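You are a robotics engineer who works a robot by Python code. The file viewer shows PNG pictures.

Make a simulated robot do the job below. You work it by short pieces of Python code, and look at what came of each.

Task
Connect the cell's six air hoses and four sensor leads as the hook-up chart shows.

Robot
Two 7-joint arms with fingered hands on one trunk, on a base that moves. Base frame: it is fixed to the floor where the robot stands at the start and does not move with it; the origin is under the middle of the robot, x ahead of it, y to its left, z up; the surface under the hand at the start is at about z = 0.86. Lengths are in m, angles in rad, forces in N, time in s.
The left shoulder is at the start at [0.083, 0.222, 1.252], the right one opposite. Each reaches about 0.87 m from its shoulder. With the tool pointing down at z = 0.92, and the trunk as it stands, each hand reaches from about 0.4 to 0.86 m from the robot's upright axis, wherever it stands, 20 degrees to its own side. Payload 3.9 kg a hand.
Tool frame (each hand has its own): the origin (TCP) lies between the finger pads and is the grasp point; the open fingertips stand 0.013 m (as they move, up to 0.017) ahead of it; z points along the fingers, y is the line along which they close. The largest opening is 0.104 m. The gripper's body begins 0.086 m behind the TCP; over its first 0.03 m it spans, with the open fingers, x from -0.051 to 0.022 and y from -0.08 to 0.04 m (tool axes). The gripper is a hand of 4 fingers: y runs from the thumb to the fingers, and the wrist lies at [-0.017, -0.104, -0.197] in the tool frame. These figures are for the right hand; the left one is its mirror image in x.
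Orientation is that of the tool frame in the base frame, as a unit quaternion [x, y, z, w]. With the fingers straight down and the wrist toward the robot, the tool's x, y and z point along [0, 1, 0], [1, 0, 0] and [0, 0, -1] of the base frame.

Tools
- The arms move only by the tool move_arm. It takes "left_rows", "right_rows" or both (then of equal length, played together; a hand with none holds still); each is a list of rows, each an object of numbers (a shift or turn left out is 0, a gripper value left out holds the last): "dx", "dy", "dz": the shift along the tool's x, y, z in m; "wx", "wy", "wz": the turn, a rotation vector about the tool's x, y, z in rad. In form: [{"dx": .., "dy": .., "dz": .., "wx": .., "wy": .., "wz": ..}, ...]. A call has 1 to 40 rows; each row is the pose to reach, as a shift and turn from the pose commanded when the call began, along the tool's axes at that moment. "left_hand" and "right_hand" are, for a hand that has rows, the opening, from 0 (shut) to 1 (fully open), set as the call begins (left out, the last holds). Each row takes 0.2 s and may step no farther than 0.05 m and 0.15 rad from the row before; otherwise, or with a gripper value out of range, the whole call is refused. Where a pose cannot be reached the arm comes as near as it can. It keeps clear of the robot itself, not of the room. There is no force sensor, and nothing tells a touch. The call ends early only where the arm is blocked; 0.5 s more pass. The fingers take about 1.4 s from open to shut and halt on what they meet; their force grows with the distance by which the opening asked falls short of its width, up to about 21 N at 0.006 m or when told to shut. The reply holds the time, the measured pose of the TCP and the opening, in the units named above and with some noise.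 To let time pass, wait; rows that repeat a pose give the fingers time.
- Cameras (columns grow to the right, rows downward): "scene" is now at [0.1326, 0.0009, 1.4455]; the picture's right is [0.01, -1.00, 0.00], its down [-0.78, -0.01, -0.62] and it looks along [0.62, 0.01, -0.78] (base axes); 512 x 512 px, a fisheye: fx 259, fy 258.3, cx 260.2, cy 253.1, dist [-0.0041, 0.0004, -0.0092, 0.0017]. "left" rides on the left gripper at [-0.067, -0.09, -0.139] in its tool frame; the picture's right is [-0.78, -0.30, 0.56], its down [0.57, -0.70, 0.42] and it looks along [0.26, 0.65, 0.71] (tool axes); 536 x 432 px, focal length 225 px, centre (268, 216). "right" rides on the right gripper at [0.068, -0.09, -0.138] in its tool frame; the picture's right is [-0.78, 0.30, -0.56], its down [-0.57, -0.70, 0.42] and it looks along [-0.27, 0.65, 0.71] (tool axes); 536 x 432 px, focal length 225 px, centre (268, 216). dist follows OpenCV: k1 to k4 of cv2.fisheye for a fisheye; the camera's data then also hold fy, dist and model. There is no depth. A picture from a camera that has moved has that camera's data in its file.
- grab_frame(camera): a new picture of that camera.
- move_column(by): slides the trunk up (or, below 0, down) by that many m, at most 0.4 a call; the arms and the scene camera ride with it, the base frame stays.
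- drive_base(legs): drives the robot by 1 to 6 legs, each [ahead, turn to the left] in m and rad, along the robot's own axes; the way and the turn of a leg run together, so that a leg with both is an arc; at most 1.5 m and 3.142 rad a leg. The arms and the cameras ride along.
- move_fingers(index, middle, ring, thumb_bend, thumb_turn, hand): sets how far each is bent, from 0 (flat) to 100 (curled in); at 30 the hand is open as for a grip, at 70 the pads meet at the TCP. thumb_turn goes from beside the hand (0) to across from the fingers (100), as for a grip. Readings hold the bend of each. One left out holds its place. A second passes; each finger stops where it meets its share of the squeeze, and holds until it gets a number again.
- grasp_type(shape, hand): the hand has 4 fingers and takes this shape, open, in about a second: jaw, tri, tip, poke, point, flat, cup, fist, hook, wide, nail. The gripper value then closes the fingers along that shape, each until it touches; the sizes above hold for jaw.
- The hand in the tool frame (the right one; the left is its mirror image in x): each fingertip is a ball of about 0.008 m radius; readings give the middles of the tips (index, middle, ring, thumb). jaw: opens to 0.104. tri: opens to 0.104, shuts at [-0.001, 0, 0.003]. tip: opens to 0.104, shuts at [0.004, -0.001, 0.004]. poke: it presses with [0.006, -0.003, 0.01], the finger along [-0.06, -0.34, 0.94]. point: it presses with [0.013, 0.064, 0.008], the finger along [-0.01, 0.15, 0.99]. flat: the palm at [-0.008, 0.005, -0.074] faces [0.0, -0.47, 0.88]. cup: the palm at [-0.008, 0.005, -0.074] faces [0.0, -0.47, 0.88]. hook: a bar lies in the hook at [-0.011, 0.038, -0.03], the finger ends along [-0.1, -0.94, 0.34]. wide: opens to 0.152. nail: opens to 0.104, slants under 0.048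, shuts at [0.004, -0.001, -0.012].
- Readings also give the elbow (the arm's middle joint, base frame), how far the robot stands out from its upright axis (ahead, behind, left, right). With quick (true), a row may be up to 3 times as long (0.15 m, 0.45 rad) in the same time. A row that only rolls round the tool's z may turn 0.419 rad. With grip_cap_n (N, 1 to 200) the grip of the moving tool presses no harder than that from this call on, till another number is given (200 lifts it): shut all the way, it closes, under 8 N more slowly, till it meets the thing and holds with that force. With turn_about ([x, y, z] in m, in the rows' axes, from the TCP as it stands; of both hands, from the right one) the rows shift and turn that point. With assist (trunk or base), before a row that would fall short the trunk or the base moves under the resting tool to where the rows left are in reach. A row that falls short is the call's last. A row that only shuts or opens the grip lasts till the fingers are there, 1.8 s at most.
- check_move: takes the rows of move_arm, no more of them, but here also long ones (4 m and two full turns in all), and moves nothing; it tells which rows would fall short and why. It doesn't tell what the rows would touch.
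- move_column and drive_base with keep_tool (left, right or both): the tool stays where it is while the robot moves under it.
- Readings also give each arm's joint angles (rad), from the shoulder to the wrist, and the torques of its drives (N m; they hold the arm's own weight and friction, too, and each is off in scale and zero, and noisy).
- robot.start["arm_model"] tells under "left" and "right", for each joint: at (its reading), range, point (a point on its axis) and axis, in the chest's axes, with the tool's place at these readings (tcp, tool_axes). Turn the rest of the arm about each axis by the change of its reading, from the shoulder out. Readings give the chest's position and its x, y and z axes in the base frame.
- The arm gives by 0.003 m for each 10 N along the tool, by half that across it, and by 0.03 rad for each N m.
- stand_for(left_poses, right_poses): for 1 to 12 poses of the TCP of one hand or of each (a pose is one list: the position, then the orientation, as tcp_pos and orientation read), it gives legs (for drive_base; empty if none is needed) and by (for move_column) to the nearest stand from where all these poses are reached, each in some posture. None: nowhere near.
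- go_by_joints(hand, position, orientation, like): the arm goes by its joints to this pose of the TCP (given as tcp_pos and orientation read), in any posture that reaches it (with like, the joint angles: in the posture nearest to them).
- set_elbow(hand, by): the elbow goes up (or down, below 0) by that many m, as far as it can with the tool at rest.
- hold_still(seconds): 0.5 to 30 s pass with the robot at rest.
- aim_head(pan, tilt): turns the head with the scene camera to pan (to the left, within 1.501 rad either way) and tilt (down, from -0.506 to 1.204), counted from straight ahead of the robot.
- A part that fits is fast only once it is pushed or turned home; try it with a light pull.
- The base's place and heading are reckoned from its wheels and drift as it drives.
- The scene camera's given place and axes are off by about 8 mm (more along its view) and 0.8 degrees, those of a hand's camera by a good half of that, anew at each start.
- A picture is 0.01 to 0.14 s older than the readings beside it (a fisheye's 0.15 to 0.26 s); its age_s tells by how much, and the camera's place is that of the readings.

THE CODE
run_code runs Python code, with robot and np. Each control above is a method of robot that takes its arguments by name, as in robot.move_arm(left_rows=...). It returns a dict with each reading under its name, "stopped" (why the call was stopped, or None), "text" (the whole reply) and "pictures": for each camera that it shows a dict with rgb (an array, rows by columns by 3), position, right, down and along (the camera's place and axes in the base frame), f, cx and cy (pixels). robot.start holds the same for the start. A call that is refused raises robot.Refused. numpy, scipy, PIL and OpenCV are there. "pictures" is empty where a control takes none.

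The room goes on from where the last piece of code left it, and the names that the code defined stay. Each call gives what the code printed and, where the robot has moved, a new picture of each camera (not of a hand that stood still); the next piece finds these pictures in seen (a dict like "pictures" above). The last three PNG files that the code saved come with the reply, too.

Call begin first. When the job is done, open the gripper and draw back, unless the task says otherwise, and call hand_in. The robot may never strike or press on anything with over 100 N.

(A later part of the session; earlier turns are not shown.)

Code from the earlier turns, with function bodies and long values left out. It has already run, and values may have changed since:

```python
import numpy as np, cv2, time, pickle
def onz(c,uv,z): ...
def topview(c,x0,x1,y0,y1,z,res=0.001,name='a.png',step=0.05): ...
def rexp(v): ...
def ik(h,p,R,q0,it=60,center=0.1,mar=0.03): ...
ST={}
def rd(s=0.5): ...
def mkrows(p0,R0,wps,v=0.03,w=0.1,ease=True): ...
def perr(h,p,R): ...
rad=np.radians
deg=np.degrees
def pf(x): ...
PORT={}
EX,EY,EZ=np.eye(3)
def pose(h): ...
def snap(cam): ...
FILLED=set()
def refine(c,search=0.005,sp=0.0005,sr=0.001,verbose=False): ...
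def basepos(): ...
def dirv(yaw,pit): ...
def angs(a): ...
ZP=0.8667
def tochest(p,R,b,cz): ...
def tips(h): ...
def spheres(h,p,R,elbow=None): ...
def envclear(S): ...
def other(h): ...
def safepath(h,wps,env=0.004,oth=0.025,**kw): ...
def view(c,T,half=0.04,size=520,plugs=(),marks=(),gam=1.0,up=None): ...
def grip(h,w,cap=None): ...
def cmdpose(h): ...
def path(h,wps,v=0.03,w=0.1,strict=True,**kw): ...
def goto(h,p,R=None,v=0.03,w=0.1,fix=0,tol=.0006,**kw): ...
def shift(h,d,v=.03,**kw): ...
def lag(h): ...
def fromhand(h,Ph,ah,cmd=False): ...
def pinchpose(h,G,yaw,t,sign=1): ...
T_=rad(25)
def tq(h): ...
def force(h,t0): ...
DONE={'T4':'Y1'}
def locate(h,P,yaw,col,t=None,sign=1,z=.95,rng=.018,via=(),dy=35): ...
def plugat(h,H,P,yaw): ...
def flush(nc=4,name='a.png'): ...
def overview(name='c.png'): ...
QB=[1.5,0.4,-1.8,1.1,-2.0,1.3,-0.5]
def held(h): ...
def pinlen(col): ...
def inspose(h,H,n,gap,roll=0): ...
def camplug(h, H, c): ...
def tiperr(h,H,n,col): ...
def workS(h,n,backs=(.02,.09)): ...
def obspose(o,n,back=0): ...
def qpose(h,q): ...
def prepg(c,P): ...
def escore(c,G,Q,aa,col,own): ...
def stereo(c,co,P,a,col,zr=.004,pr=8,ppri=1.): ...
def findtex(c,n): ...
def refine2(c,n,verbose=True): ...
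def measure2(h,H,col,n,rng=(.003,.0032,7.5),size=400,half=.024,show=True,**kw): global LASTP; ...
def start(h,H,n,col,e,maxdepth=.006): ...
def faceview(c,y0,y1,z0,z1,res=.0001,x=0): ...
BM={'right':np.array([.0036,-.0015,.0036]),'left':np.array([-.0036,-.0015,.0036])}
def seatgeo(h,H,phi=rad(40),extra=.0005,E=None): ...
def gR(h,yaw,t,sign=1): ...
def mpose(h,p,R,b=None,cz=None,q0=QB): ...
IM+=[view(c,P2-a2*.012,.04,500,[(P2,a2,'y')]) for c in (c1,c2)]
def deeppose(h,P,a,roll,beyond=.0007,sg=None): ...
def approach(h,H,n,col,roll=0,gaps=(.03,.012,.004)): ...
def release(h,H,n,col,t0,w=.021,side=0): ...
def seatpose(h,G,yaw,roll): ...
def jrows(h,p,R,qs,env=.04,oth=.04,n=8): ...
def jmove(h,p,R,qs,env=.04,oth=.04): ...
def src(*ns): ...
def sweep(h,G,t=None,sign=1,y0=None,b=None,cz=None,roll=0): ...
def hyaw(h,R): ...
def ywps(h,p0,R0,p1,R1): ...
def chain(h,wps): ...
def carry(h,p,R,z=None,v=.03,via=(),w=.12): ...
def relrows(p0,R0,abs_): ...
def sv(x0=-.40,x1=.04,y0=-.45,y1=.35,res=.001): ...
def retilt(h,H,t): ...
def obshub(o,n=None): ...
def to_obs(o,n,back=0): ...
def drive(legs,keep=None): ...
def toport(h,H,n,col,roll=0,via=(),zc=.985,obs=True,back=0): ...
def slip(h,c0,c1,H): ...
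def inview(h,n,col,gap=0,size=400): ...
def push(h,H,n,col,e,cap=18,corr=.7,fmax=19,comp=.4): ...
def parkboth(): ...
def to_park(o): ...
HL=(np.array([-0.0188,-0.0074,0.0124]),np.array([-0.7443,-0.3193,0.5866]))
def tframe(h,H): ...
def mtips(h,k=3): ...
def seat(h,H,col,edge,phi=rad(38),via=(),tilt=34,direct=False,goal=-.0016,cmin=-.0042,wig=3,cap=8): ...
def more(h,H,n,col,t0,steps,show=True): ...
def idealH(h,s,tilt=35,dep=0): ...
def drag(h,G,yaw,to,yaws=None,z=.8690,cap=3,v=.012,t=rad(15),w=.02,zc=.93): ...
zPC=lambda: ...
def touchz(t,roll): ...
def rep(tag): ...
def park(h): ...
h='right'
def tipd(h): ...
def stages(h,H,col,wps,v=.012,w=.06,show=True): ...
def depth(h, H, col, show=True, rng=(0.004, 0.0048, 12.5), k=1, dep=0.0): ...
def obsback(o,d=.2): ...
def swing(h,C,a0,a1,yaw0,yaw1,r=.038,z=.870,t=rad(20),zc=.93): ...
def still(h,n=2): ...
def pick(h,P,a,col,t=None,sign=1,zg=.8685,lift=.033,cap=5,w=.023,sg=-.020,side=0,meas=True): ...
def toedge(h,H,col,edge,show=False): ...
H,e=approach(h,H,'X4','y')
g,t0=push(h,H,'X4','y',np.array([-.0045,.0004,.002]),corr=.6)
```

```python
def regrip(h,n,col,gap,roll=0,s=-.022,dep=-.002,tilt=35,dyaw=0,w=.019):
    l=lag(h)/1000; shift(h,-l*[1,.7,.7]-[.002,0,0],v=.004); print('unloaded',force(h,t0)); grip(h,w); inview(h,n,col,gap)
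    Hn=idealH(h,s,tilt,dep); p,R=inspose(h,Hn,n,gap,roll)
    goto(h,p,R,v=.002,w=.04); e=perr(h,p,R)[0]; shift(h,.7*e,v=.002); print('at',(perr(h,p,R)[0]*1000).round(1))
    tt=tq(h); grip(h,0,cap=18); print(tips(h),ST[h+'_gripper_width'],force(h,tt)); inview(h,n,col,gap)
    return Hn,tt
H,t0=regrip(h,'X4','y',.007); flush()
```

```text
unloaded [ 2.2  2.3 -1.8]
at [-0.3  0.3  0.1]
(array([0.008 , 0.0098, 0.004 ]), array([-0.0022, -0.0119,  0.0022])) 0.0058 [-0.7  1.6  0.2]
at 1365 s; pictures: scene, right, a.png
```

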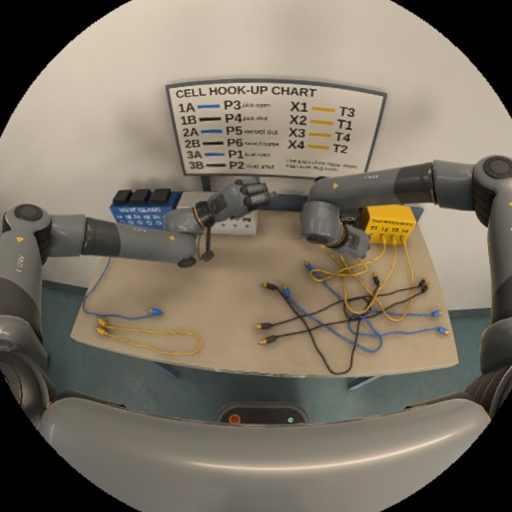

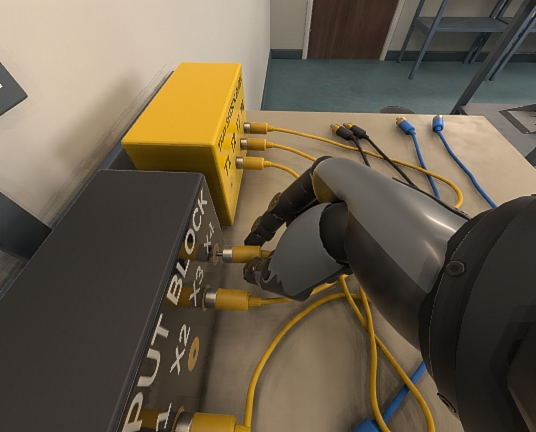

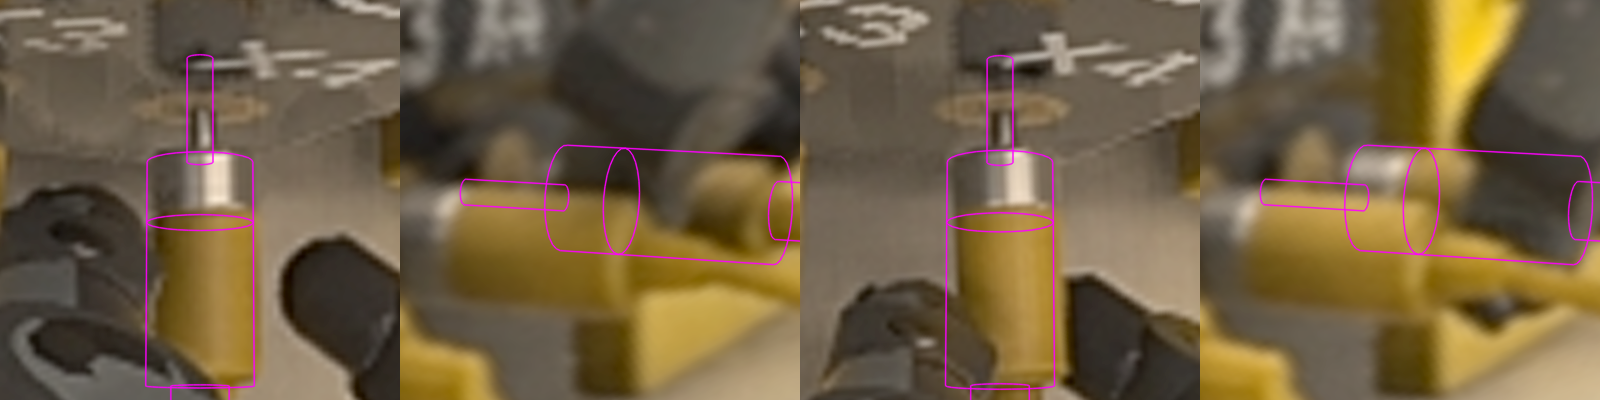

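```python
c=refine2(snap(h),'X4',False); _,_,p,R=camplug(h,H,c); H=(R.T@(PORT['X4']-[.0063,0,0]-p),R.T@EX); tt=t0
g,t0=push(h,H,'X4','y',np.array([.0077,-.0012,0]),corr=.8,cap=None,fmax=18); flush()
```

```text
gap 6.8 slip 1.1 -0.7 (0.99) lag [2.4 1.6 0.9] F [4.5 1.5 0.8]
 gap 6.1 slip 1.9 -0.2 (0.99) lag [3.9 1.3 0.5] F [8.2 1.9 0.8]
 gap 6.1 slip 3.3 -0.6 (0.99) lag [ 5.5  2.  -0.8] F [10.6  1.8 -0.2]
 gap 5.9 slip 4.4 -1.0 (0.98) lag [ 7.2  1.  -0.2] F [13.5  1.7 -0.5]
 gap 2.3 slip 4.7 -1.1 (0.99) lag [6.3 1.7 0.1] F [10.   2.4  0.2]
 gap 1.2 slip 5.2 -1.1 (0.98) lag [ 7.7  2.4 -0.9] F [14.3  2.   0.4]
 gap 1.4 slip 5.8 -1.2 (0.98) lag [ 9.9  2.3 -1.5] F [15.9  2.1  0.2]
at 1371 s; pictures: scene, right, a.png
```

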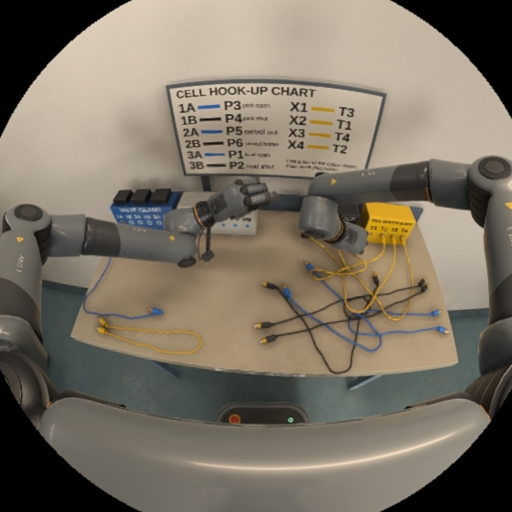

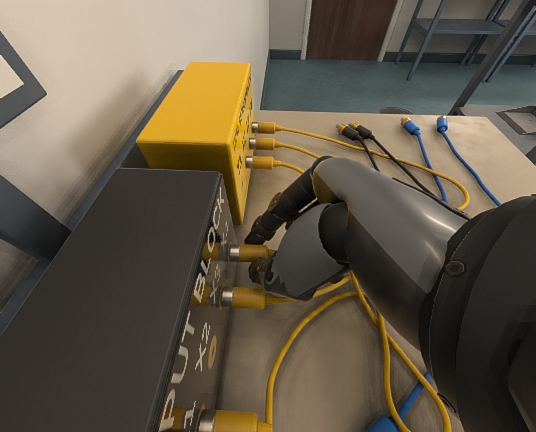

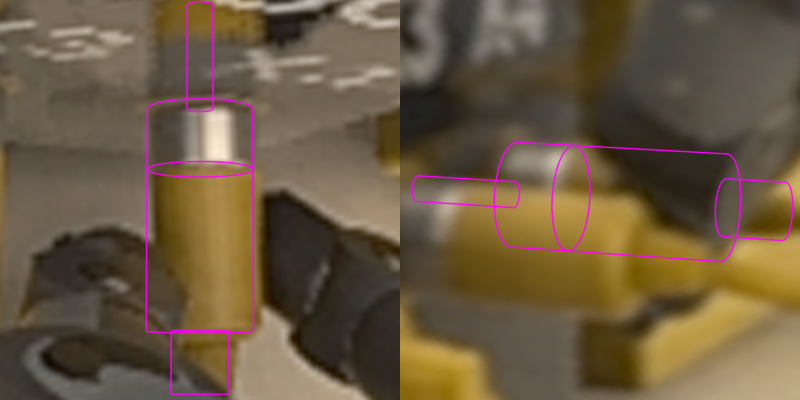

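```python
def release(h,H,n,col,t0,w=.021,side=0):
    l=lag(h)/1000; shift(h,[-max(l[0],0)-.002,-.6*l[1],-.6*l[2]],v=.004); x0=pose(h)[0][0]; F0=force(h,t0)
    shift(h,[-.0055,0,0],v=.002); print('pull F',force(h,t0),'from',F0,'moved %.1f'%((pose(h)[0][0]-x0)*1000))
    shift(h,[.005,0,0],v=.003)
    grip(h,w); shift(h,[-.004,side,.012],v=.005); shift(h,[-.012,0,.016],v=.012); shift(h,[-.04,0,.004])
    FILLED.add(n); inview(h,n,col)
release(h,H,'X4','y',t0,w=.019); DONE['X4']='Y3'
carry('right',*park('right'),z=1.0); to_park('left')
EDG={'Pr':([.016,-.1378,.965],0,38),'Tr':([.016,-.6007,.965],0,38),'Xl':([.016,-.2687,.965],0,38),'Ll':([-.17,.3372,.86],0,38),'Pf':([0,-.04,.965],-90,-38)}
def seatgeo(h,H,phi=None,extra=0,E=None,edge=None):
    s=1 if h=='right' else -1; psi=0
    if edge: E,psi,phi=EDG[edge]; E=np.array(E); phi=rad(phi)
    if phi is None: phi=rad(38)
    p,R=inspose(h,H,'X1',0); down=R.T@(-EZ); Hp=H[0]+H[1]*((BM[h]-H[0])@H[1]); off=(Hp-BM[h])@down
    K=Hp-down*(off+extra); R=rexp(EZ*rad(psi))@rexp(EX*phi*s)@R; d=-(R@down)
    return E+d*.0069-R@K,R,d,off,(H[0]-down*(off+extra),H[1])
for y in (.04,-.04,-.11):
    EDG['Pf'][0][1]=y; p,R,d,off,_=seatgeo('left',HL,edge='Pf'); print(y,mpose('left',p,R),d,envclear(spheres('left',p,R)).round(3))
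print(mpose('left',*seatgeo('left',HL,edge='Xl')[:2]))
flush(); overview()
```

```text
pull F [-8.4 -1.4  0.9] from [-0.5  0.4  0.7] moved -1.9
0.04 0.54(q4 1.7) [-0.6157 -0.      0.788 ] [0.008 0.008 0.027 0.031 0.043 0.012 0.001 0.012 0.033 0.054 0.067 0.029 0.067 0.101 0.099 0.164]
-0.04 - [-0.6157 -0.      0.788 ] [0.008 0.008 0.029 0.047 0.062 0.029 0.004 0.016 0.033 0.054 0.07  0.041 0.072 0.101 0.099 0.164]
-0.11 - [-0.6157 -0.      0.788 ] [0.008 0.008 0.029 0.047 0.062 0.029 0.004 0.016 0.033 0.054 0.07  0.041 0.072 0.101 0.099 0.164]
0.75(q4 1.0)
at 1392 s; pictures: scene, right, left, a.png, c.png
```

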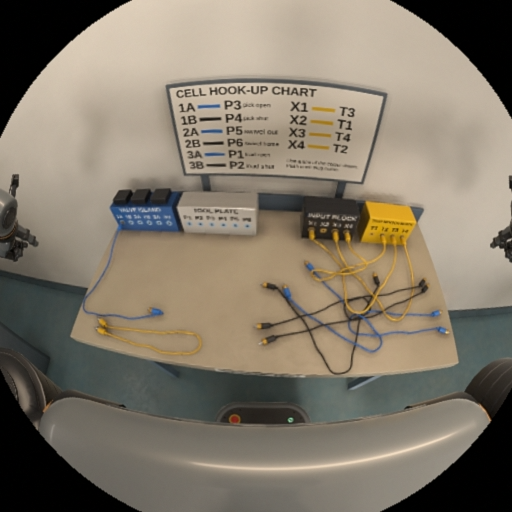

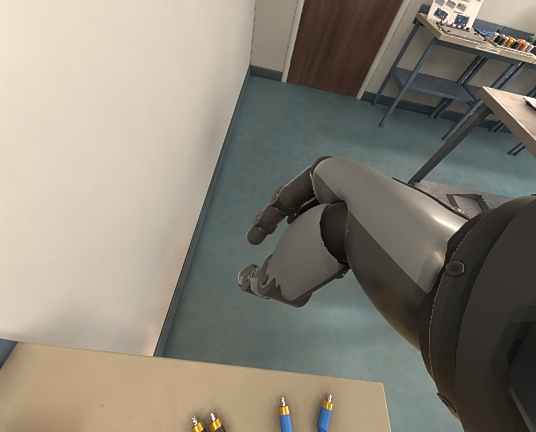

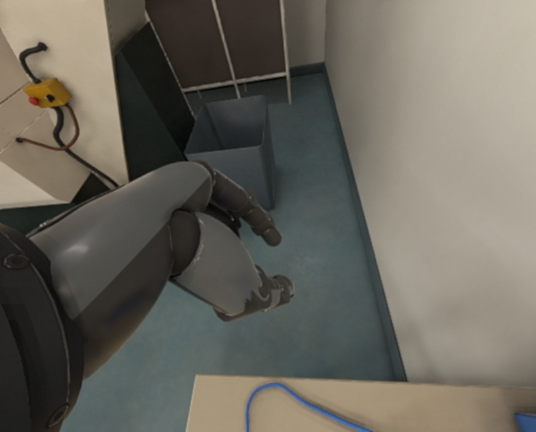

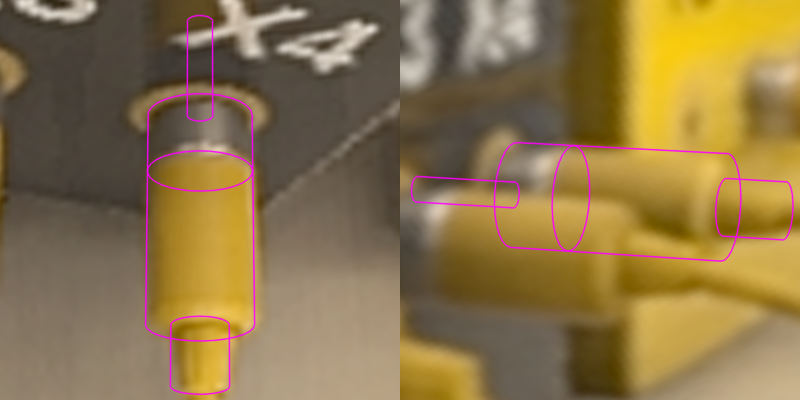

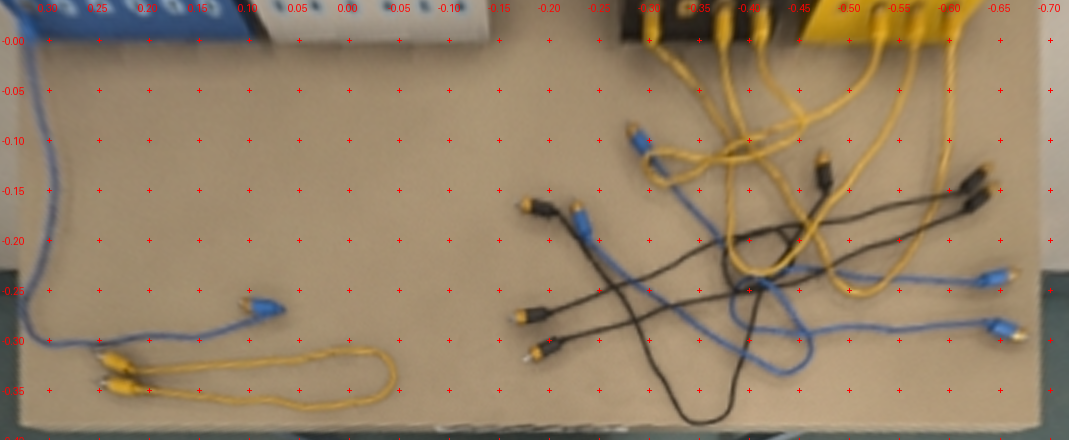

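```python
h='left'
def contik(h,wps,q=QB):
    q=np.array(q,float); out=[]
    for p,R in wps:
        q,e,m=ik(h,*tochest(p,R,basepos(),ST['chest position'][2]),q,it=40,center=.05); out.append(round(float(m),2) if e<1e-3 else -1)
    return out,q.round(2)
for y in (.02,-.02,-.06,-.11):
    EDG['Pf'][0][1]=y; p,R,d,off,_=seatgeo('left',HL,edge='Pf'); p0,R0=pinchpose(h,[-.12,y,.9],rad(-40),T_); p1,R1=pinchpose(h,[-.08,y,.97],rad(-90),T_)
    print(y,contik(h,[(p0,R0)]+ywps(h,p0,R0,p1,R1)+mkrows(p1,R1,[(p,R)],.05,.2)))
P,a,ok=locate(h,[-.265,.104],rad(85),'b',z=.98); c=snap(h); IM.append(np.array(topview(c,-.34,-.2,0,.18,.866,.00035,None,.02))); flush()
```

```text
0.02 ([0.45, 0.43, 0.6, 0.58, 0.39, 0.33, 0.49], array([ 0.18,  0.97, -0.35,  1.72, -2.38,  0.12, -2.21]))
-0.02 ([0.48, 0.43, 0.57, 0.54, 0.28, 0.21, 0.36], array([ 0.16,  0.8 , -0.29,  1.77, -2.5 ,  0.23, -2.24]))
-0.06 ([0.54, 0.46, 0.56, 0.5, 0.19, 0.09, 0.26], array([ 0.14,  0.63, -0.26,  1.8 , -2.61,  0.32, -2.29]))
-0.11 ([0.63, 0.51, 0.58, 0.44, 0.12, -1, 0.13], array([ 0.13,  0.42, -0.24,  1.82, -2.73,  0.4 , -2.38]))
located [-0.2653  0.1055] yaw 84.7 coarse 0.102 fit 0.167 moved 2.7 mm
at 1397 s; pictures: scene, left, a.png
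```

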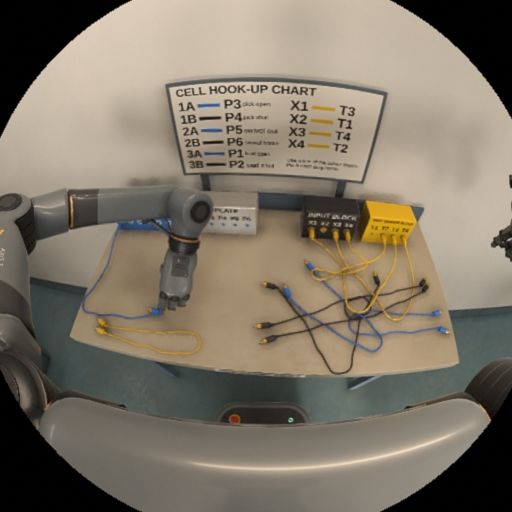

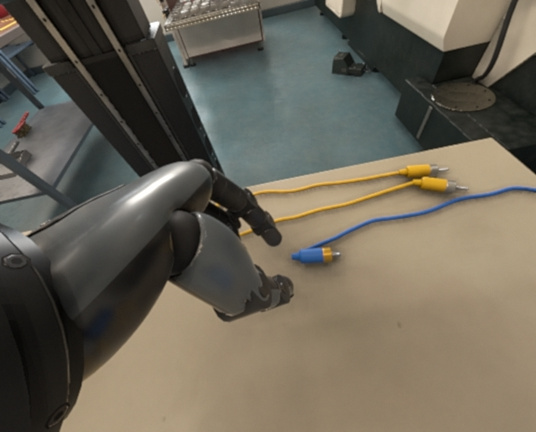

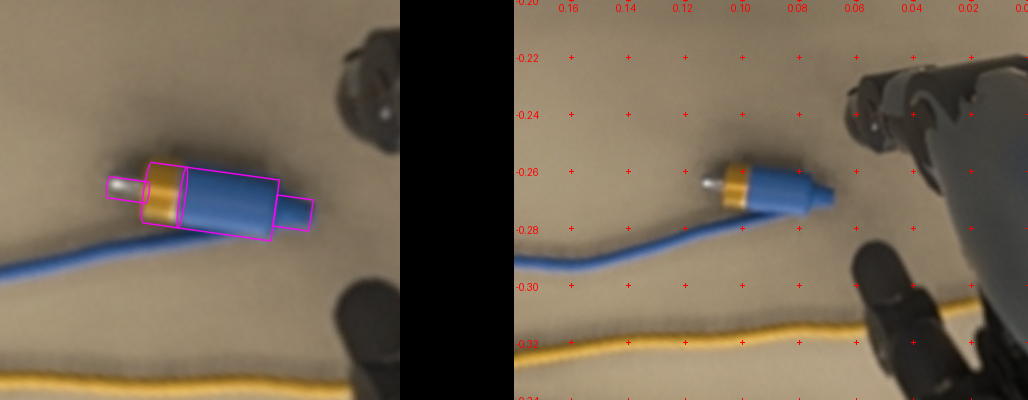

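```python
H=pick(h,P,a,'b',w=.026,lift=.018)
try: stages(h,H,'b',[plugat(h,H,[-.225,.09,.886],rad(30)),plugat(h,H,[-.19,.05,.886],rad(-30)),plugat(h,H,[-.13,.0,.886],rad(-85))],v=.012,w=.08)
finally: flush(5)
```

```text
down [-0.7  0.6 -1.4] [0.3 0.1 0.8] closed 0.0022 24.6 -1.4 | 0.0022 24.1 -2.8 | 0.0022 24.1 -1.8 | 0.0008 24.5 -0.6 | 0.0 24.4 0.6 | up 0.0 24.4
edge ds -0.7 dy -2.6 dyaw -10.0 score 0.66
off by height 4.6
 at [-0.245  0.079  0.892] tips 13.6 0.0 [-1.61 -2.28  0.84]
Traceback (most recent call last):
  File "code199", line 2, in <module>
    try: stages(h,H,'b',[plugat(h,H,[-.225,.09,.886],rad(30)),plugat(h,H,[-.19,.05,.886],rad(-30)),plugat(h,H,[-.13,.0,.886],rad(-85))],v=.012,w=.08)
         ~~~~~~^^^^^^^^^^^^^^^^^^^^^^^^^^^^^^^^^^^^^^^^^^^^^^^^^^^^^^^^^^^^^^^^^^^^^^^^^^^^^^^^^^^^^^^^^^^^^^^^^^^^^^^^^^^^^^^^^^^^^^^^^^^^^^^^^^^^^^
  File "code177", line 7, in stages
    if not held(h): raise Stop('lost')
                    ^^^^^^^^^^^^^^^^^^
Stop: lost
at 1408 s; pictures: scene, left, a.png
```

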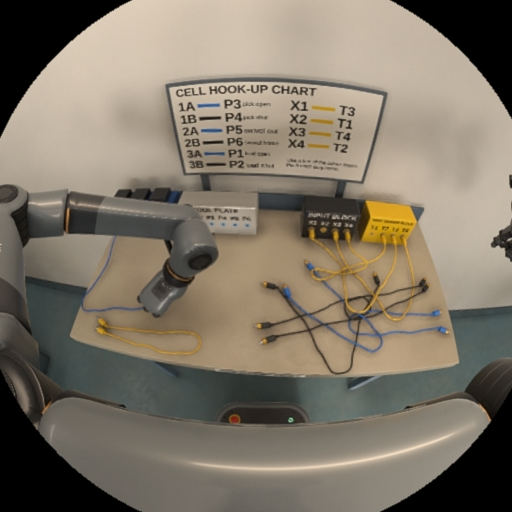

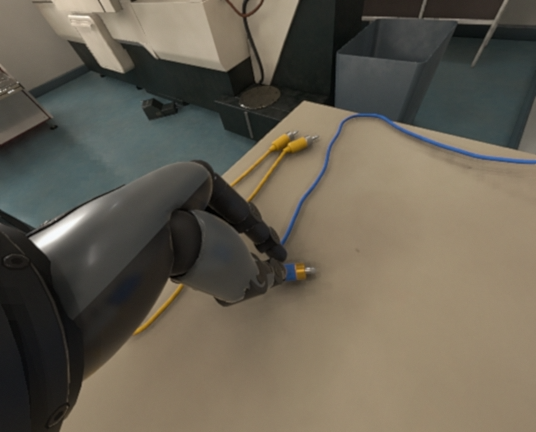

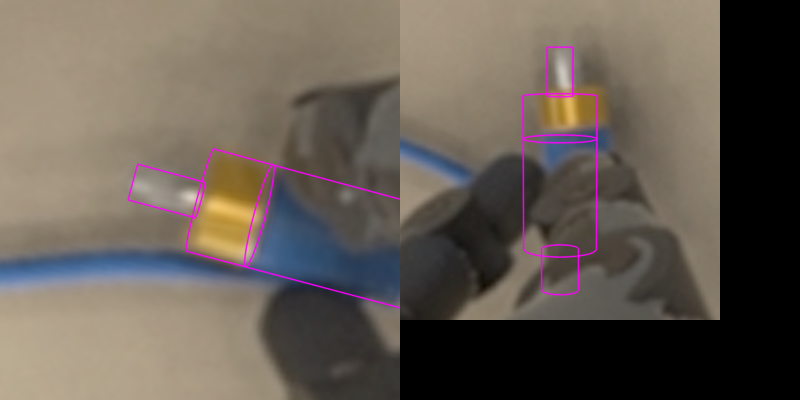

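```python
grip(h,.026); c=snap(h); P=onz(c,(306,271),ZP); print(P)
P,a,ok=locate(h,P,rad(35),'b',z=None); assert ok
H=pick(h,P,a,'b',zg=.8678,lift=.012); flush()
```

```text
[-0.2221  0.0975  0.8667]
located [-0.2236  0.0956] yaw 36.7 coarse 0.099 fit 0.160 moved 1.5 mm
down [ 0.5 -0.1 -1.7] [-0.4 -0.5 -1.2] closed 0.0043 24.8 -3.5 | 0.0034 24.8 -3.6 | 0.0034 24.8 -2.2 | 0.0045 25.8 -1.0 | 0.0039 26.2 1.0 | up 0.0037 14.5
edge ds -0.0 dy -2.7 dyaw 9.1 score 0.64
off by height 4.3
at 1419 s; pictures: scene, left, a.png
```

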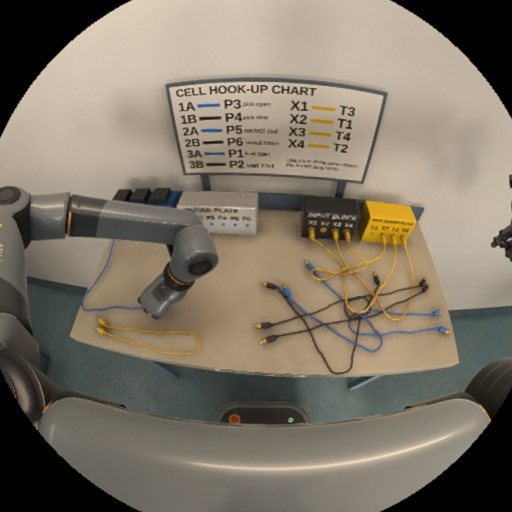

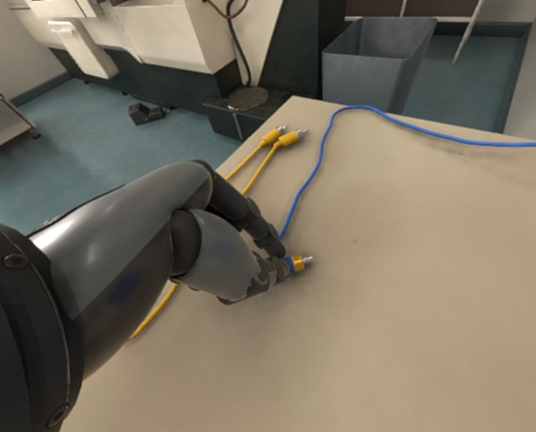

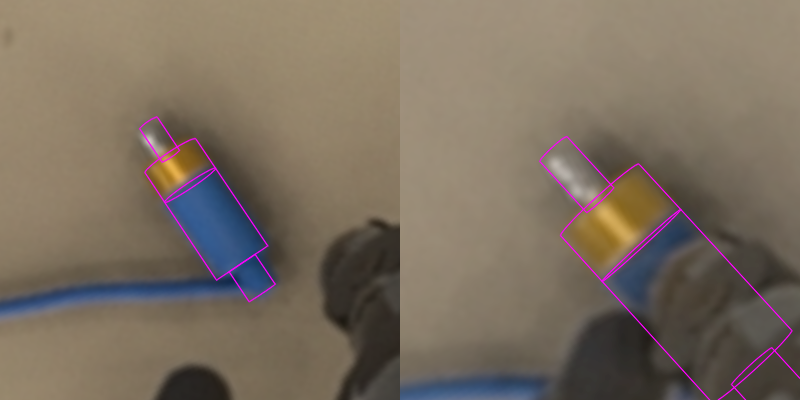

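```python
grip(h,.026); c=snap(h); P=onz(c,(303,262),ZP); print(P)
P,a,ok=locate(h,P,rad(40),'b',z=None)
H=pick(h,P,a,'b',zg=.8685,lift=.005,sg=-.009,w=.021,meas=False)
try: stages(h,H,'b',[plugat(h,H,[-.205,.065,.872],rad(-10)),plugat(h,H,[-.19,.03,.872],rad(-55)),plugat(h,H,[-.14,-.02,.872],rad(-80))],v=.012,w=.08)
finally: flush(5)
```

```text
[-0.224   0.099   0.8667]
located [-0.226   0.0987] yaw 44.2 coarse 0.097 fit 0.153 moved 1.7 mm
down [-0.3 -0.5 -0.5] [-0.9 -0.6  0. ] closed 0.009 25.1 -1.5 | 0.0082 25.9 -0.8 | 0.0082 25.9 -0.0 | 0.0081 25.9 1.0 | 0.0081 25.9 1.1 | up 0.0081 25.9
 at [-0.218  0.067  0.877] tips 25.7 0.0093 [-0.3  -0.39  0.85]
 at [-0.198  0.041  0.877] tips 25.1 0.007 [-0.8  -0.46  0.89]
 at [-0.142 -0.007  0.877] tips 24.1 0.009 [-0.42 -0.46  0.84]
at 1437 s; pictures: scene, left, a.png
```

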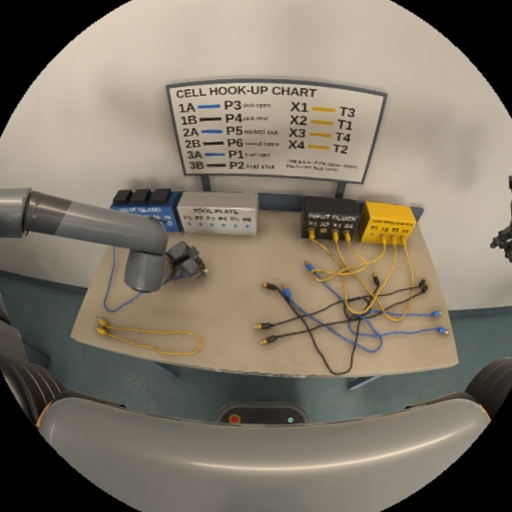

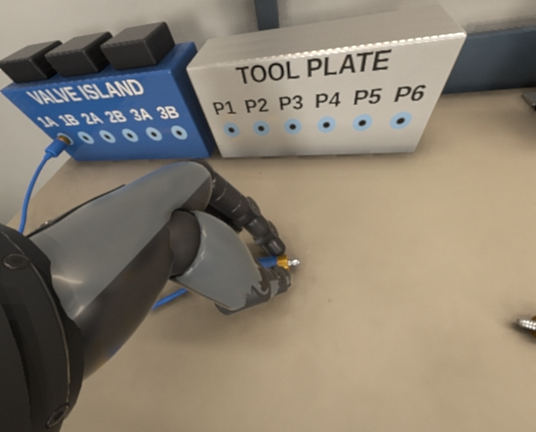

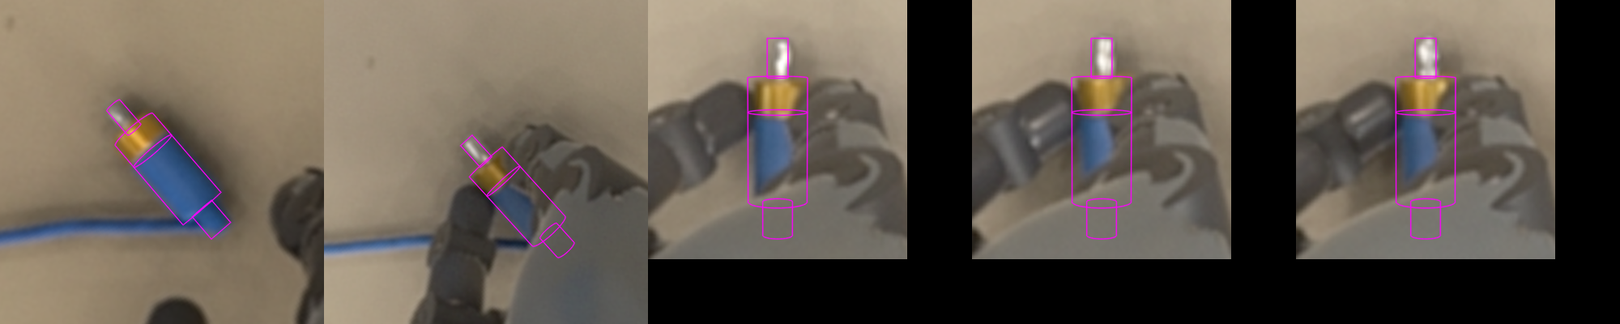

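```python
def lay(h,H,w=.026):
    P,a=fromhand(h,*H); shift(h,[0,0,ZP+.0008-P[2]],v=.004); grip(h,w); shift(h,[0,0,.03],v=.015); return P,angs(a)[0]
def toedge(h,H,col,edge,show=False):
    s=1 if h=='right' else -1; E,psi,phi=EDG[edge]; E=np.array(E)
    p,R,d,off,_=seatgeo(h,retilt(h,H,rad(34)),edge=edge); R0=rexp(EZ*rad(psi))@inspose(h,H,'X1',0)[1]; p0=cmdpose(h)[0]
    if edge=='Pf': W=[(np.r_[-.10,p[1],.95],R0),(np.r_[-.06,p[1],.99],R),(p+d*.022,R)]
    elif edge=='Ll': W=[(np.r_[p[0],E[1]-.02,.90],R0),(p+d*.022,R)]
    else: W=[(np.r_[min(p0[0],-.06),E[1]-s*.036,E[2]+.015],R0),(np.r_[p[0],E[1]-s*.029,E[2]+.025],R0),(p+d*.022,R)]
    stages(h,H,col,W,show=show)
    c=refine(snap(h),verbose=True); ax=dirv(rad(psi),0); IM.append(view(c,E+ax*.02,.035,400,[],[E+ax*k for k in (.02,.035,.05)],gam=.8))
EDG['Pf'][0][1]=.02
P,yw=lay(h,H); P,a,ok=locate(h,P,yw,'b',z=None); assert ok
H=pick(h,P,a,'b',lift=.015)
try: toedge(h,H,'b','Pf')
finally: flush()
```

```text
located [-0.1382 -0.0182] yaw -77.1 coarse 0.071 fit 0.090 moved 1.4 mm
down [-1.1  0.2 -0.8] [-2.1  1.   2.9] closed 0.0104 25.2 -0.5 | 0.0091 24.6 -0.9 | 0.0095 25.7 0.6 | 0.0099 25.7 4.3 | 0.0099 25.7 3.3 | up 0.0099 25.7
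edge ds 1.2 dy -0.1 dyaw -4.3 score 0.72
off by height 4.0
 at [-0.1    0.025  0.95 ] tips 25.7 0.0099 [0.07 0.29 0.98]
 at [-0.06   0.025  0.99 ] tips 25.7 0.0095 [-0.7   2.15  0.89]
 at [-0.018  0.025  0.988] tips 25.7 0.0095 [-0.64  2.09  0.89]
refine left ['3B', 'P1', 'P2', 'P3', 'P4', 'P5', 'P6'] [-0.8  0.1  0.4 -0.3  0.2 -0.1] res 0.10
at 1455 s; pictures: scene, left, a.png
```

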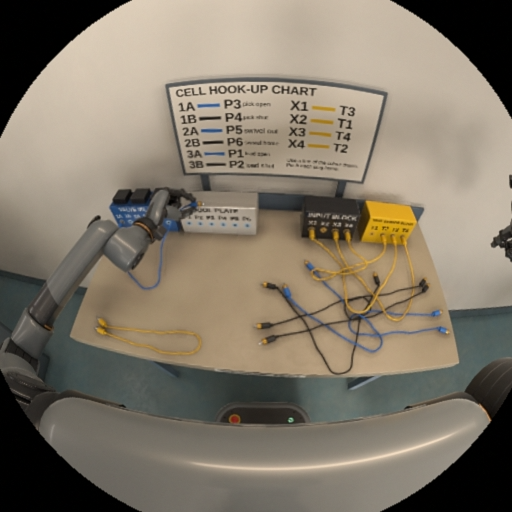

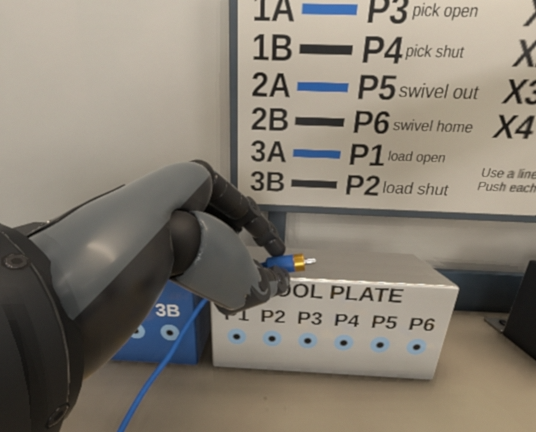

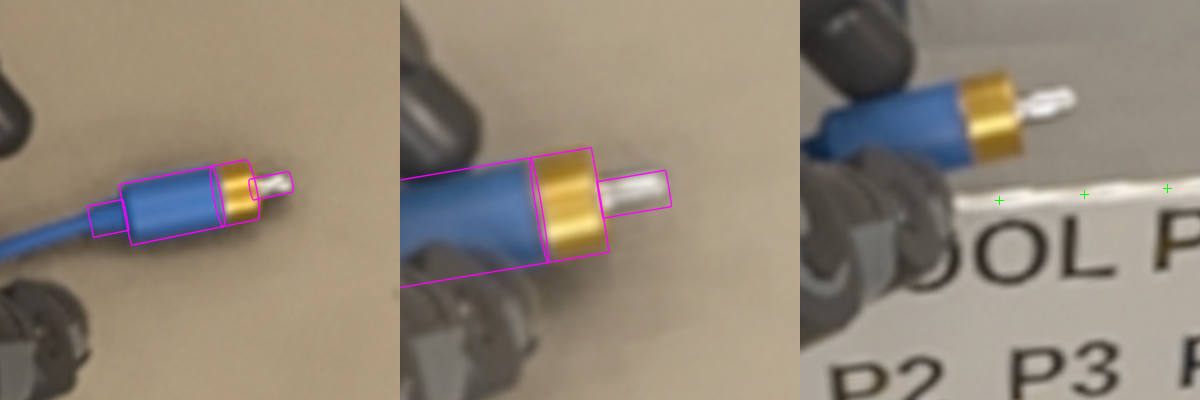

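```python
def seat(h,H,col,edge,tilt=34,goal=-.0013,cmin=-.004,wig=3,cap=8):
    if tilt: H=retilt(h,H,rad(tilt))
    p,R,d,off,H2=seatgeo(h,H,edge=edge); n=R@tframe(h,H)[0]; E=np.array(EDG[edge][0]); ax=dirv(rad(EDG[edge][1]),0)
    safepath(h,[(p+d*.022,R)]); assert held(h)
    c=refine(snap(h)); Pc=camplug(h,H,c)[0]; p=p-np.clip(Pc-fromhand(h,*H)[0],-.002,.002)
    u=max(off,.002)+.004; goto(h,p+d*u,R,v=.006); e=perr(h,p+d*u,R)[0]; bias=.8*e
    u-=.0015; goto(h,p+bias+d*u,R,v=.002); t0=tq(h); c0=snap(h)
    u=0.0005; goto(h,p+bias+d*u,R,v=.0015); grip(h,0,cap=2); print('off %.1f'%(off*1000))
    e=perr(h,p,R)[0]; bias=bias+.4*(e-d*(e@d)-ax*(e@ax))
    while True:
        pc=p+bias+d*u; C=pc+R@BM[h]; W=[rexp(n*rad(w)) for w in (wig,-wig,0)]
        path(h,[(pc,R)]+[(C+Qw@(pc-C),Qw@R) for Qw in W],v=.001,w=.06)
        e=perr(h,p,R)[0]; rem=-e@d; c=snap(h); s=slip(h,c0,c,H); F=force(h,t0); un=rem+.0003*max(-F@d,0); lat=e-d*(e@d)-ax*(e@ax)
        print('  cmd %.1f at %.1f unl %.1f'%(u*1000,rem*1000,un*1000),'lat',(lat*1000).round(1),'F',F,'slip %.1f %.1f (%.2f)'%(s[0]*1000,s[1]*1000,s[2]),tipd(h))
        if un<goal or u<=cmin+1e-5 or np.linalg.norm(F)>15: break
        u=max(u-(.0012 if u>-.0015 else .0008),cmin); bias=bias+.5*lat
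    IM.append(view(c,E+ax*.008,.03,400,[fromhand(h,*H2)+(col,)],[E]))
    shift(h,d*max(rem-u-.0005,0),v=.002); grip(h,0,cap=cap); shift(h,d*.02,v=.006); print('seated',tipd(h),ST[h+'_gripper_width'])
    return H2
def sdepth(h,H):
    T=mtips(h,2).mean(0); n,dn=tframe(h,H); G=H[0]+H[1]*((T-H[0])@H[1])
    print('DEPTH %.1f side %.1f s %.1f tilt %.0f tips %.1f'%((G-T)@dn*1000,(G-T)@n*1000,(G-H[0])@H[1]*1000,deg(np.arcsin(H[1][2])),tipd(h))); return (G-T)@dn
def toport(h,H,n,col,roll=0,via=(),zc=.985,obs=True,back=0,v=.025):
    L=pinlen(col); p0,R0=cmdpose(h); p,R=inspose(h,H,n,L+.05,roll)
    wps=([(np.r_[p0[0]-.08,p0[1],max(p0[2],zc)],R0)] if p0[0]>-.06 else [])+list(via)+[(np.r_[-.11,p[1],zc],R),(p+[-.01,0,.015],R),(p,R)]
    safepath(h,chain(h,wps),v=v); assert held(h)
    if obs: to_obs(other(h),n,back)
    H,e=measure2(h,H,col,n,rng=(.004,.004,10),zr=.004,pr=12,ppri=.3,show=False)
    goto(h,*inspose(h,H,n,L+.042,roll),v=.008); H,e=measure2(h,H,col,n,rng=(.003,.0024,7.5),zr=.002,pr=6,ppri=.5); sdepth(h,H)
    return H
H=seat(h,H,'b','Pf')
H=toport(h,H,'P3','b',via=[(np.r_[-.13,.02,.98],gR(h,rad(-60),T_))],zc=.96); flush()
```

```text
off 4.0
  cmd 0.5 at 1.4 unl 2.3 lat [0.2 0.  0.2] F [ 1.8  0.1 -2.1] slip -0.6 -0.6 (0.86) 26.7
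  cmd -0.7 at 0.1 unl 0.5 lat [0.4 0.  0.3] F [ 2.2 -0.3 -0.1] slip -1.2 0.7 (0.86) 27.5
  cmd -1.9 at -3.1 unl -3.1 lat [-0.4 -0.  -0.3] F [-0.6  0.5 -0.3] slip -1.8 2.1 (0.90) 26.5
seated 26.5 0.0075
posture differs [-0.2   1.8  -0.43  2.    0.73  1.25  0.16] [1.552, 1.866, -2.29, 2.025, 0.763, 1.346, 0.07]
ref 4 None [-0.4  0.1  0.1  0.4  0.2 -0.6] | edge ds 1.1 dy 1.2 dyaw 5.0 score 0.81
stereo dz 4.7 dpitch 5.0  scores 0.62 0.65
   tip-port mm [-48.2   1.6   5.6] angles [2.5 5. ] lag [-0.7 -1.6  1. ]
ref 3 None [-1.1 -0.3  1.2  0.4  0.4  2.1] | edge ds 0.0 dy -0.1 dyaw 0.1 score 0.77
stereo dz -0.9 dpitch 1.6  scores 0.57 0.53
   tip-port mm [-41.7   1.5   0.2] angles [-1.   1.7] lag [-0.4 -1.9  1. ]
DEPTH -1.3 side 1.1 s -21.2 tilt 28 tips 26.5
at 1485 s; pictures: scene, right, left, a.png
```

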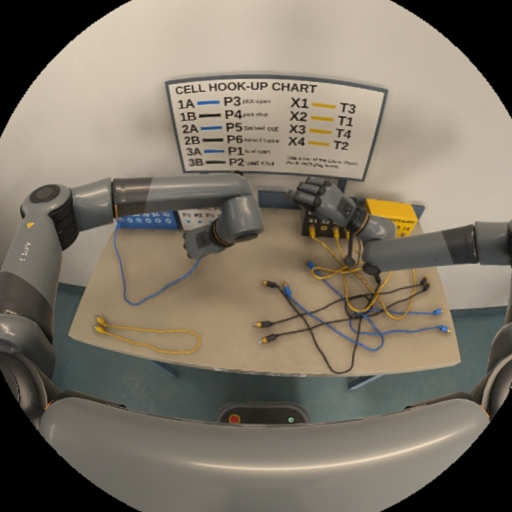

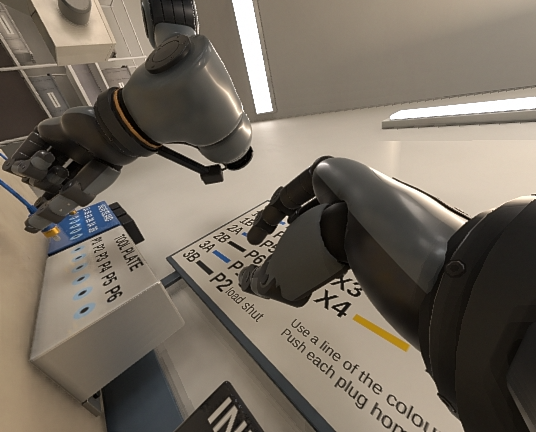

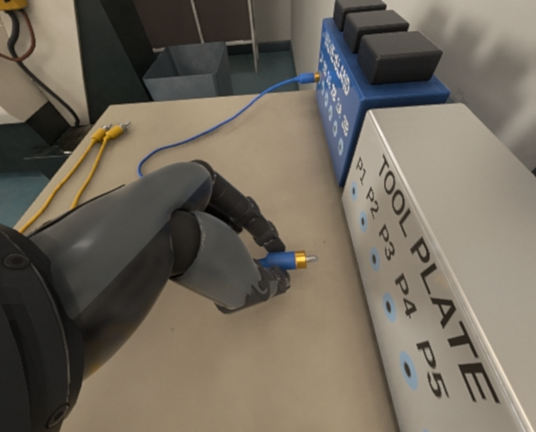

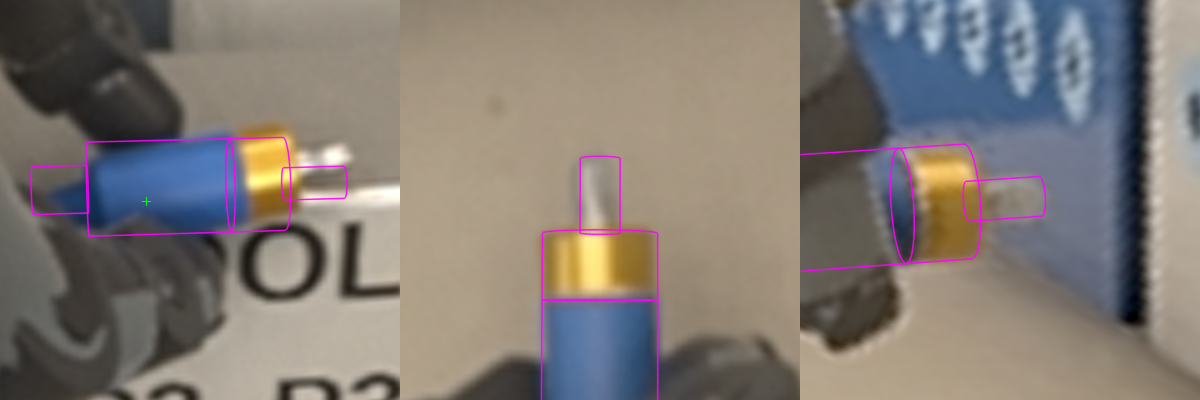

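```python
PS={}
def push(h,H,n,col,e,cap=18,corr=.7,fmax=19):
    L=pinlen(col); PS.update(h=h,H=H,n=n,col=col,e=np.array(e),P0=fromhand(h,*H)[0],c0=snap(h),cap=cap,dy=0,g=L-e[0]-.002,s=(0,0,1),off=0)
    v=PS['c0']['position']-PS['P0']; nw=-np.cross(EX,v); PS['nw']=nw/np.linalg.norm(nw)
    shift(h,[.002,-corr*e[1],-corr*e[2]],v=.002); PS['t0']=tq(h)
    return cont(fmax)
def cont(fmax=19,nmax=16,mouth=True):
    h,H,n,col,e=[PS[k] for k in ('h','H','n','col','e')]; L=pinlen(col); nh=0; sd=1 if h=='right' else -1; gm=L-(.0025 if col=='y' else .0006); home=False
    for i in range(nmax):
        g=PS['g']; step=.003 if g>.002 else .0025; dy=0
        if g<L-.001 and g>.0025:
            dy=float(np.clip(-.7*PS['off'],-.001,.001)); dy=float(np.clip(PS['dy']+dy,-.0045,.0045))-PS['dy']; PS['dy']+=dy
        shift(h,[step,dy,0],v=.002)
        if PS['cap'] and g-step<L-.001: grip(h,0,cap=PS['cap']); PS['cap']=None
        c=snap(h); s=slip(h,PS['c0'],c,H); D=fromhand(h,*H)[0]-PS['P0']; PS['g']=L-e[0]-(D[0]-s[0]); F=force(h,PS['t0']); PS['off']=PS['nw']@(D+e)+s[1]
        print(' gap %.1f side %.1f slip %.1f (%.2f)'%(PS['g']*1000,PS['off']*1000,s[0]*1000,s[2]),'lag',lag(h),'F',F)
        if s[2]<.5 or abs(s[1])>.0038: print('plug moved'); break
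        if mouth and PS['g']>gm and F[0]>6: print('blocked at the mouth'); break
        if PS['g']<.0026 and g-PS['g']<.0009: nh+=1
        if nh>=2 or (nh and F[0]>15): home=True; break
        if F[0]>fmax or s[0]>.008: break
    inview(h,n,col)
    return home,PS['t0']
grip(h,0,cap=12); H,e=approach(h,H,'P3','b')
if np.abs(e[1:]).max()<.0025: home,t0=push(h,H,'P3','b',e)
flush()
```

```text
ref 1 0.76 [-1.4  0.3 -0.4  0.1  0.8  0.5] | edge ds -0.2 dy -0.3 dyaw -3.2 score 0.75
stereo dz 0.1 dpitch -0.3  scores 0.52 0.63
   tip-port mm [-29.3  -0.3  -0.8] angles [-4.9 -0.4] lag [-1.4 -2.3  1.1]
no refs 0.53
edge ds -0.2 dy 0.1 dyaw 3.1 score 0.75
stereo dz 0.6 dpitch -1.3  scores 0.53 0.72
   tip-port mm [-12.4   0.8   0.3] angles [ 4.3 -1.5] lag [ 0.  -0.2  0.7]
no refs 0.21
edge ds -0.0 dy 0.1 dyaw 1.3 score 0.72
stereo dz -0.5 dpitch -0.3  scores 0.49 0.67
   tip-port mm [-2.8  0.8  0. ] angles [ 5.  -1.1] lag [-1.4 -0.6  0.3]
 gap 7.9 side -0.0 slip -0.0 (0.99) lag [-0.3 -1.2  0.7] F [0.4 0.1 0.9]
 gap 6.3 side 1.2 slip 0.8 (1.00) lag [ 0.2 -2.4  1.2] F [ 3.4 -0.1  0.8]
 gap 4.6 side -0.5 slip 1.5 (0.99) lag [ 0.9 -1.3  1.7] F [ 5.4 -1.9  1. ]
 gap 4.0 side 0.8 slip 1.8 (0.99) lag [ 3.  -1.9  0.3] F [ 8.5 -1.2  0.8]
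 gap 3.5 side 1.3 slip 2.2 (0.99) lag [ 5.  -2.4 -0.2] F [12.1 -1.2  0.6]
 gap -1.4 side 0.6 slip 2.4 (0.99) lag [ 3.  -2.4  1.3] F [11.8 -2.4  1.4]
 gap -1.4 side 0.7 slip 2.7 (0.98) lag [ 5.1 -2.6  0.9] F [14.3 -2.7  2.8]
 gap -0.4 side 1.2 slip 6.9 (0.93) lag [ 4.5 -3.8  1.2] F [13.7 -3.4  1.8]
no refs None
at 1497 s; pictures: scene, left, a.png
```

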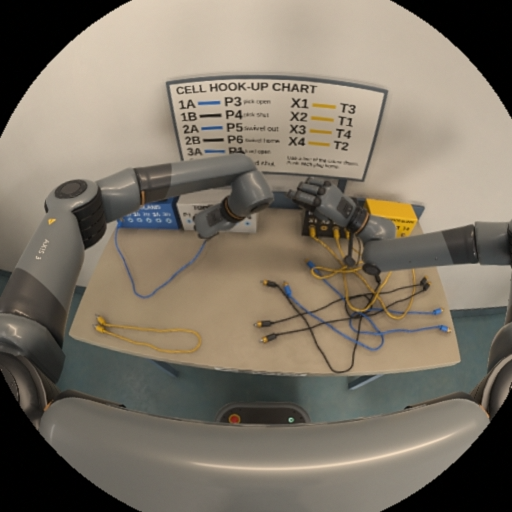

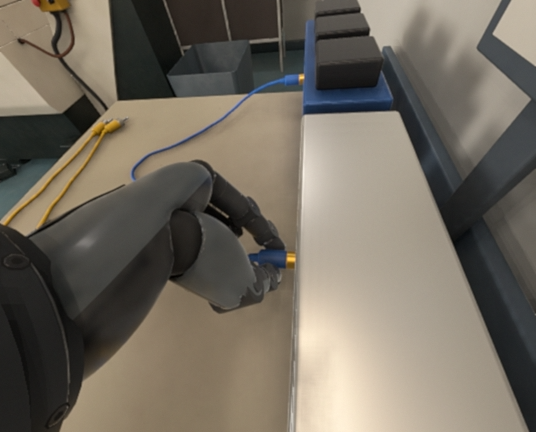

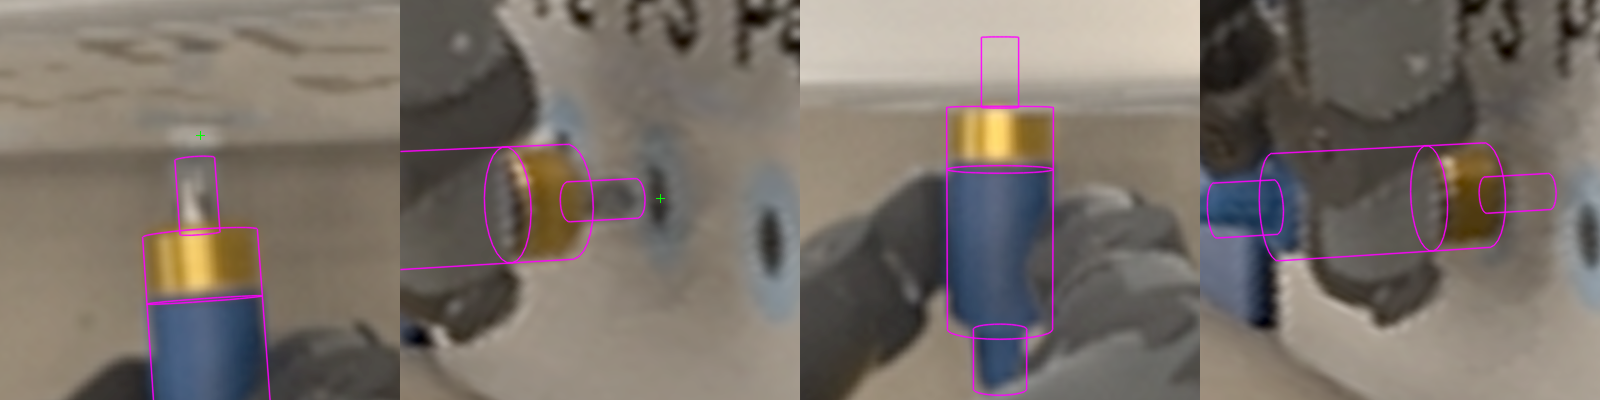

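```python
release(h,H,'P3','b',t0); DONE['P3']='B1'; flush(name='b.png')
carry('left',*park('left'),z=1.0); to_park('right')
carry('right',*pinchpose('right',[-.40,-.47,.98],rad(10),T_),z=1.03); rd(); c=refine(snap('right')); topview(c,-.40,-.06,-.70,-.14,.863,.0004,'a.png',.05)
```

```text
pull F [-5.8 -1.2  0.3] from [ 4.2 -2.  -0.1] moved -0.8
sim right: env 0.137 other 0.542 jmar 0.03 err 0.3294 [ 1.07  2.54 -1.38  2.48 -2.14  1.35 -0.21]
right hand would fall short: row 1, 2, 3 (row 1: joint 4 at its end (1 is at the shoulder); short by 0.021 m and 0.0 rad; the last pose is in reach with the trunk moved by 0.15 m; with assist the robot looks for a place from which the rows are in reach)
Traceback (most recent call last):
  File "code205", line 3, in <module>
    carry('right',*pinchpose('right',[-.40,-.47,.98],rad(10),T_),z=1.03); rd(); c=refine(snap('right')); topview(c,-.40,-.06,-.70,-.14,.863,.0004,'a.png',.05)
    ~~~~~^^^^^^^^^^^^^^^^^^^^^^^^^^^^^^^^^^^^^^^^^^^^^^^^^^^^^^^^^^^^^^^
  File "code108", line 23, in carry
    return safepath(h,chain(h,wps),v=v,w=w)
  File "code30", line 11, in safepath
    simpath(h,wps); print(t); raise Stop('path refused')
                              ^^^^^^^^^^^^^^^^^^^^^^^^^^
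Stop: path refused
at 1517 s; pictures: scene, right, left, b.png
```

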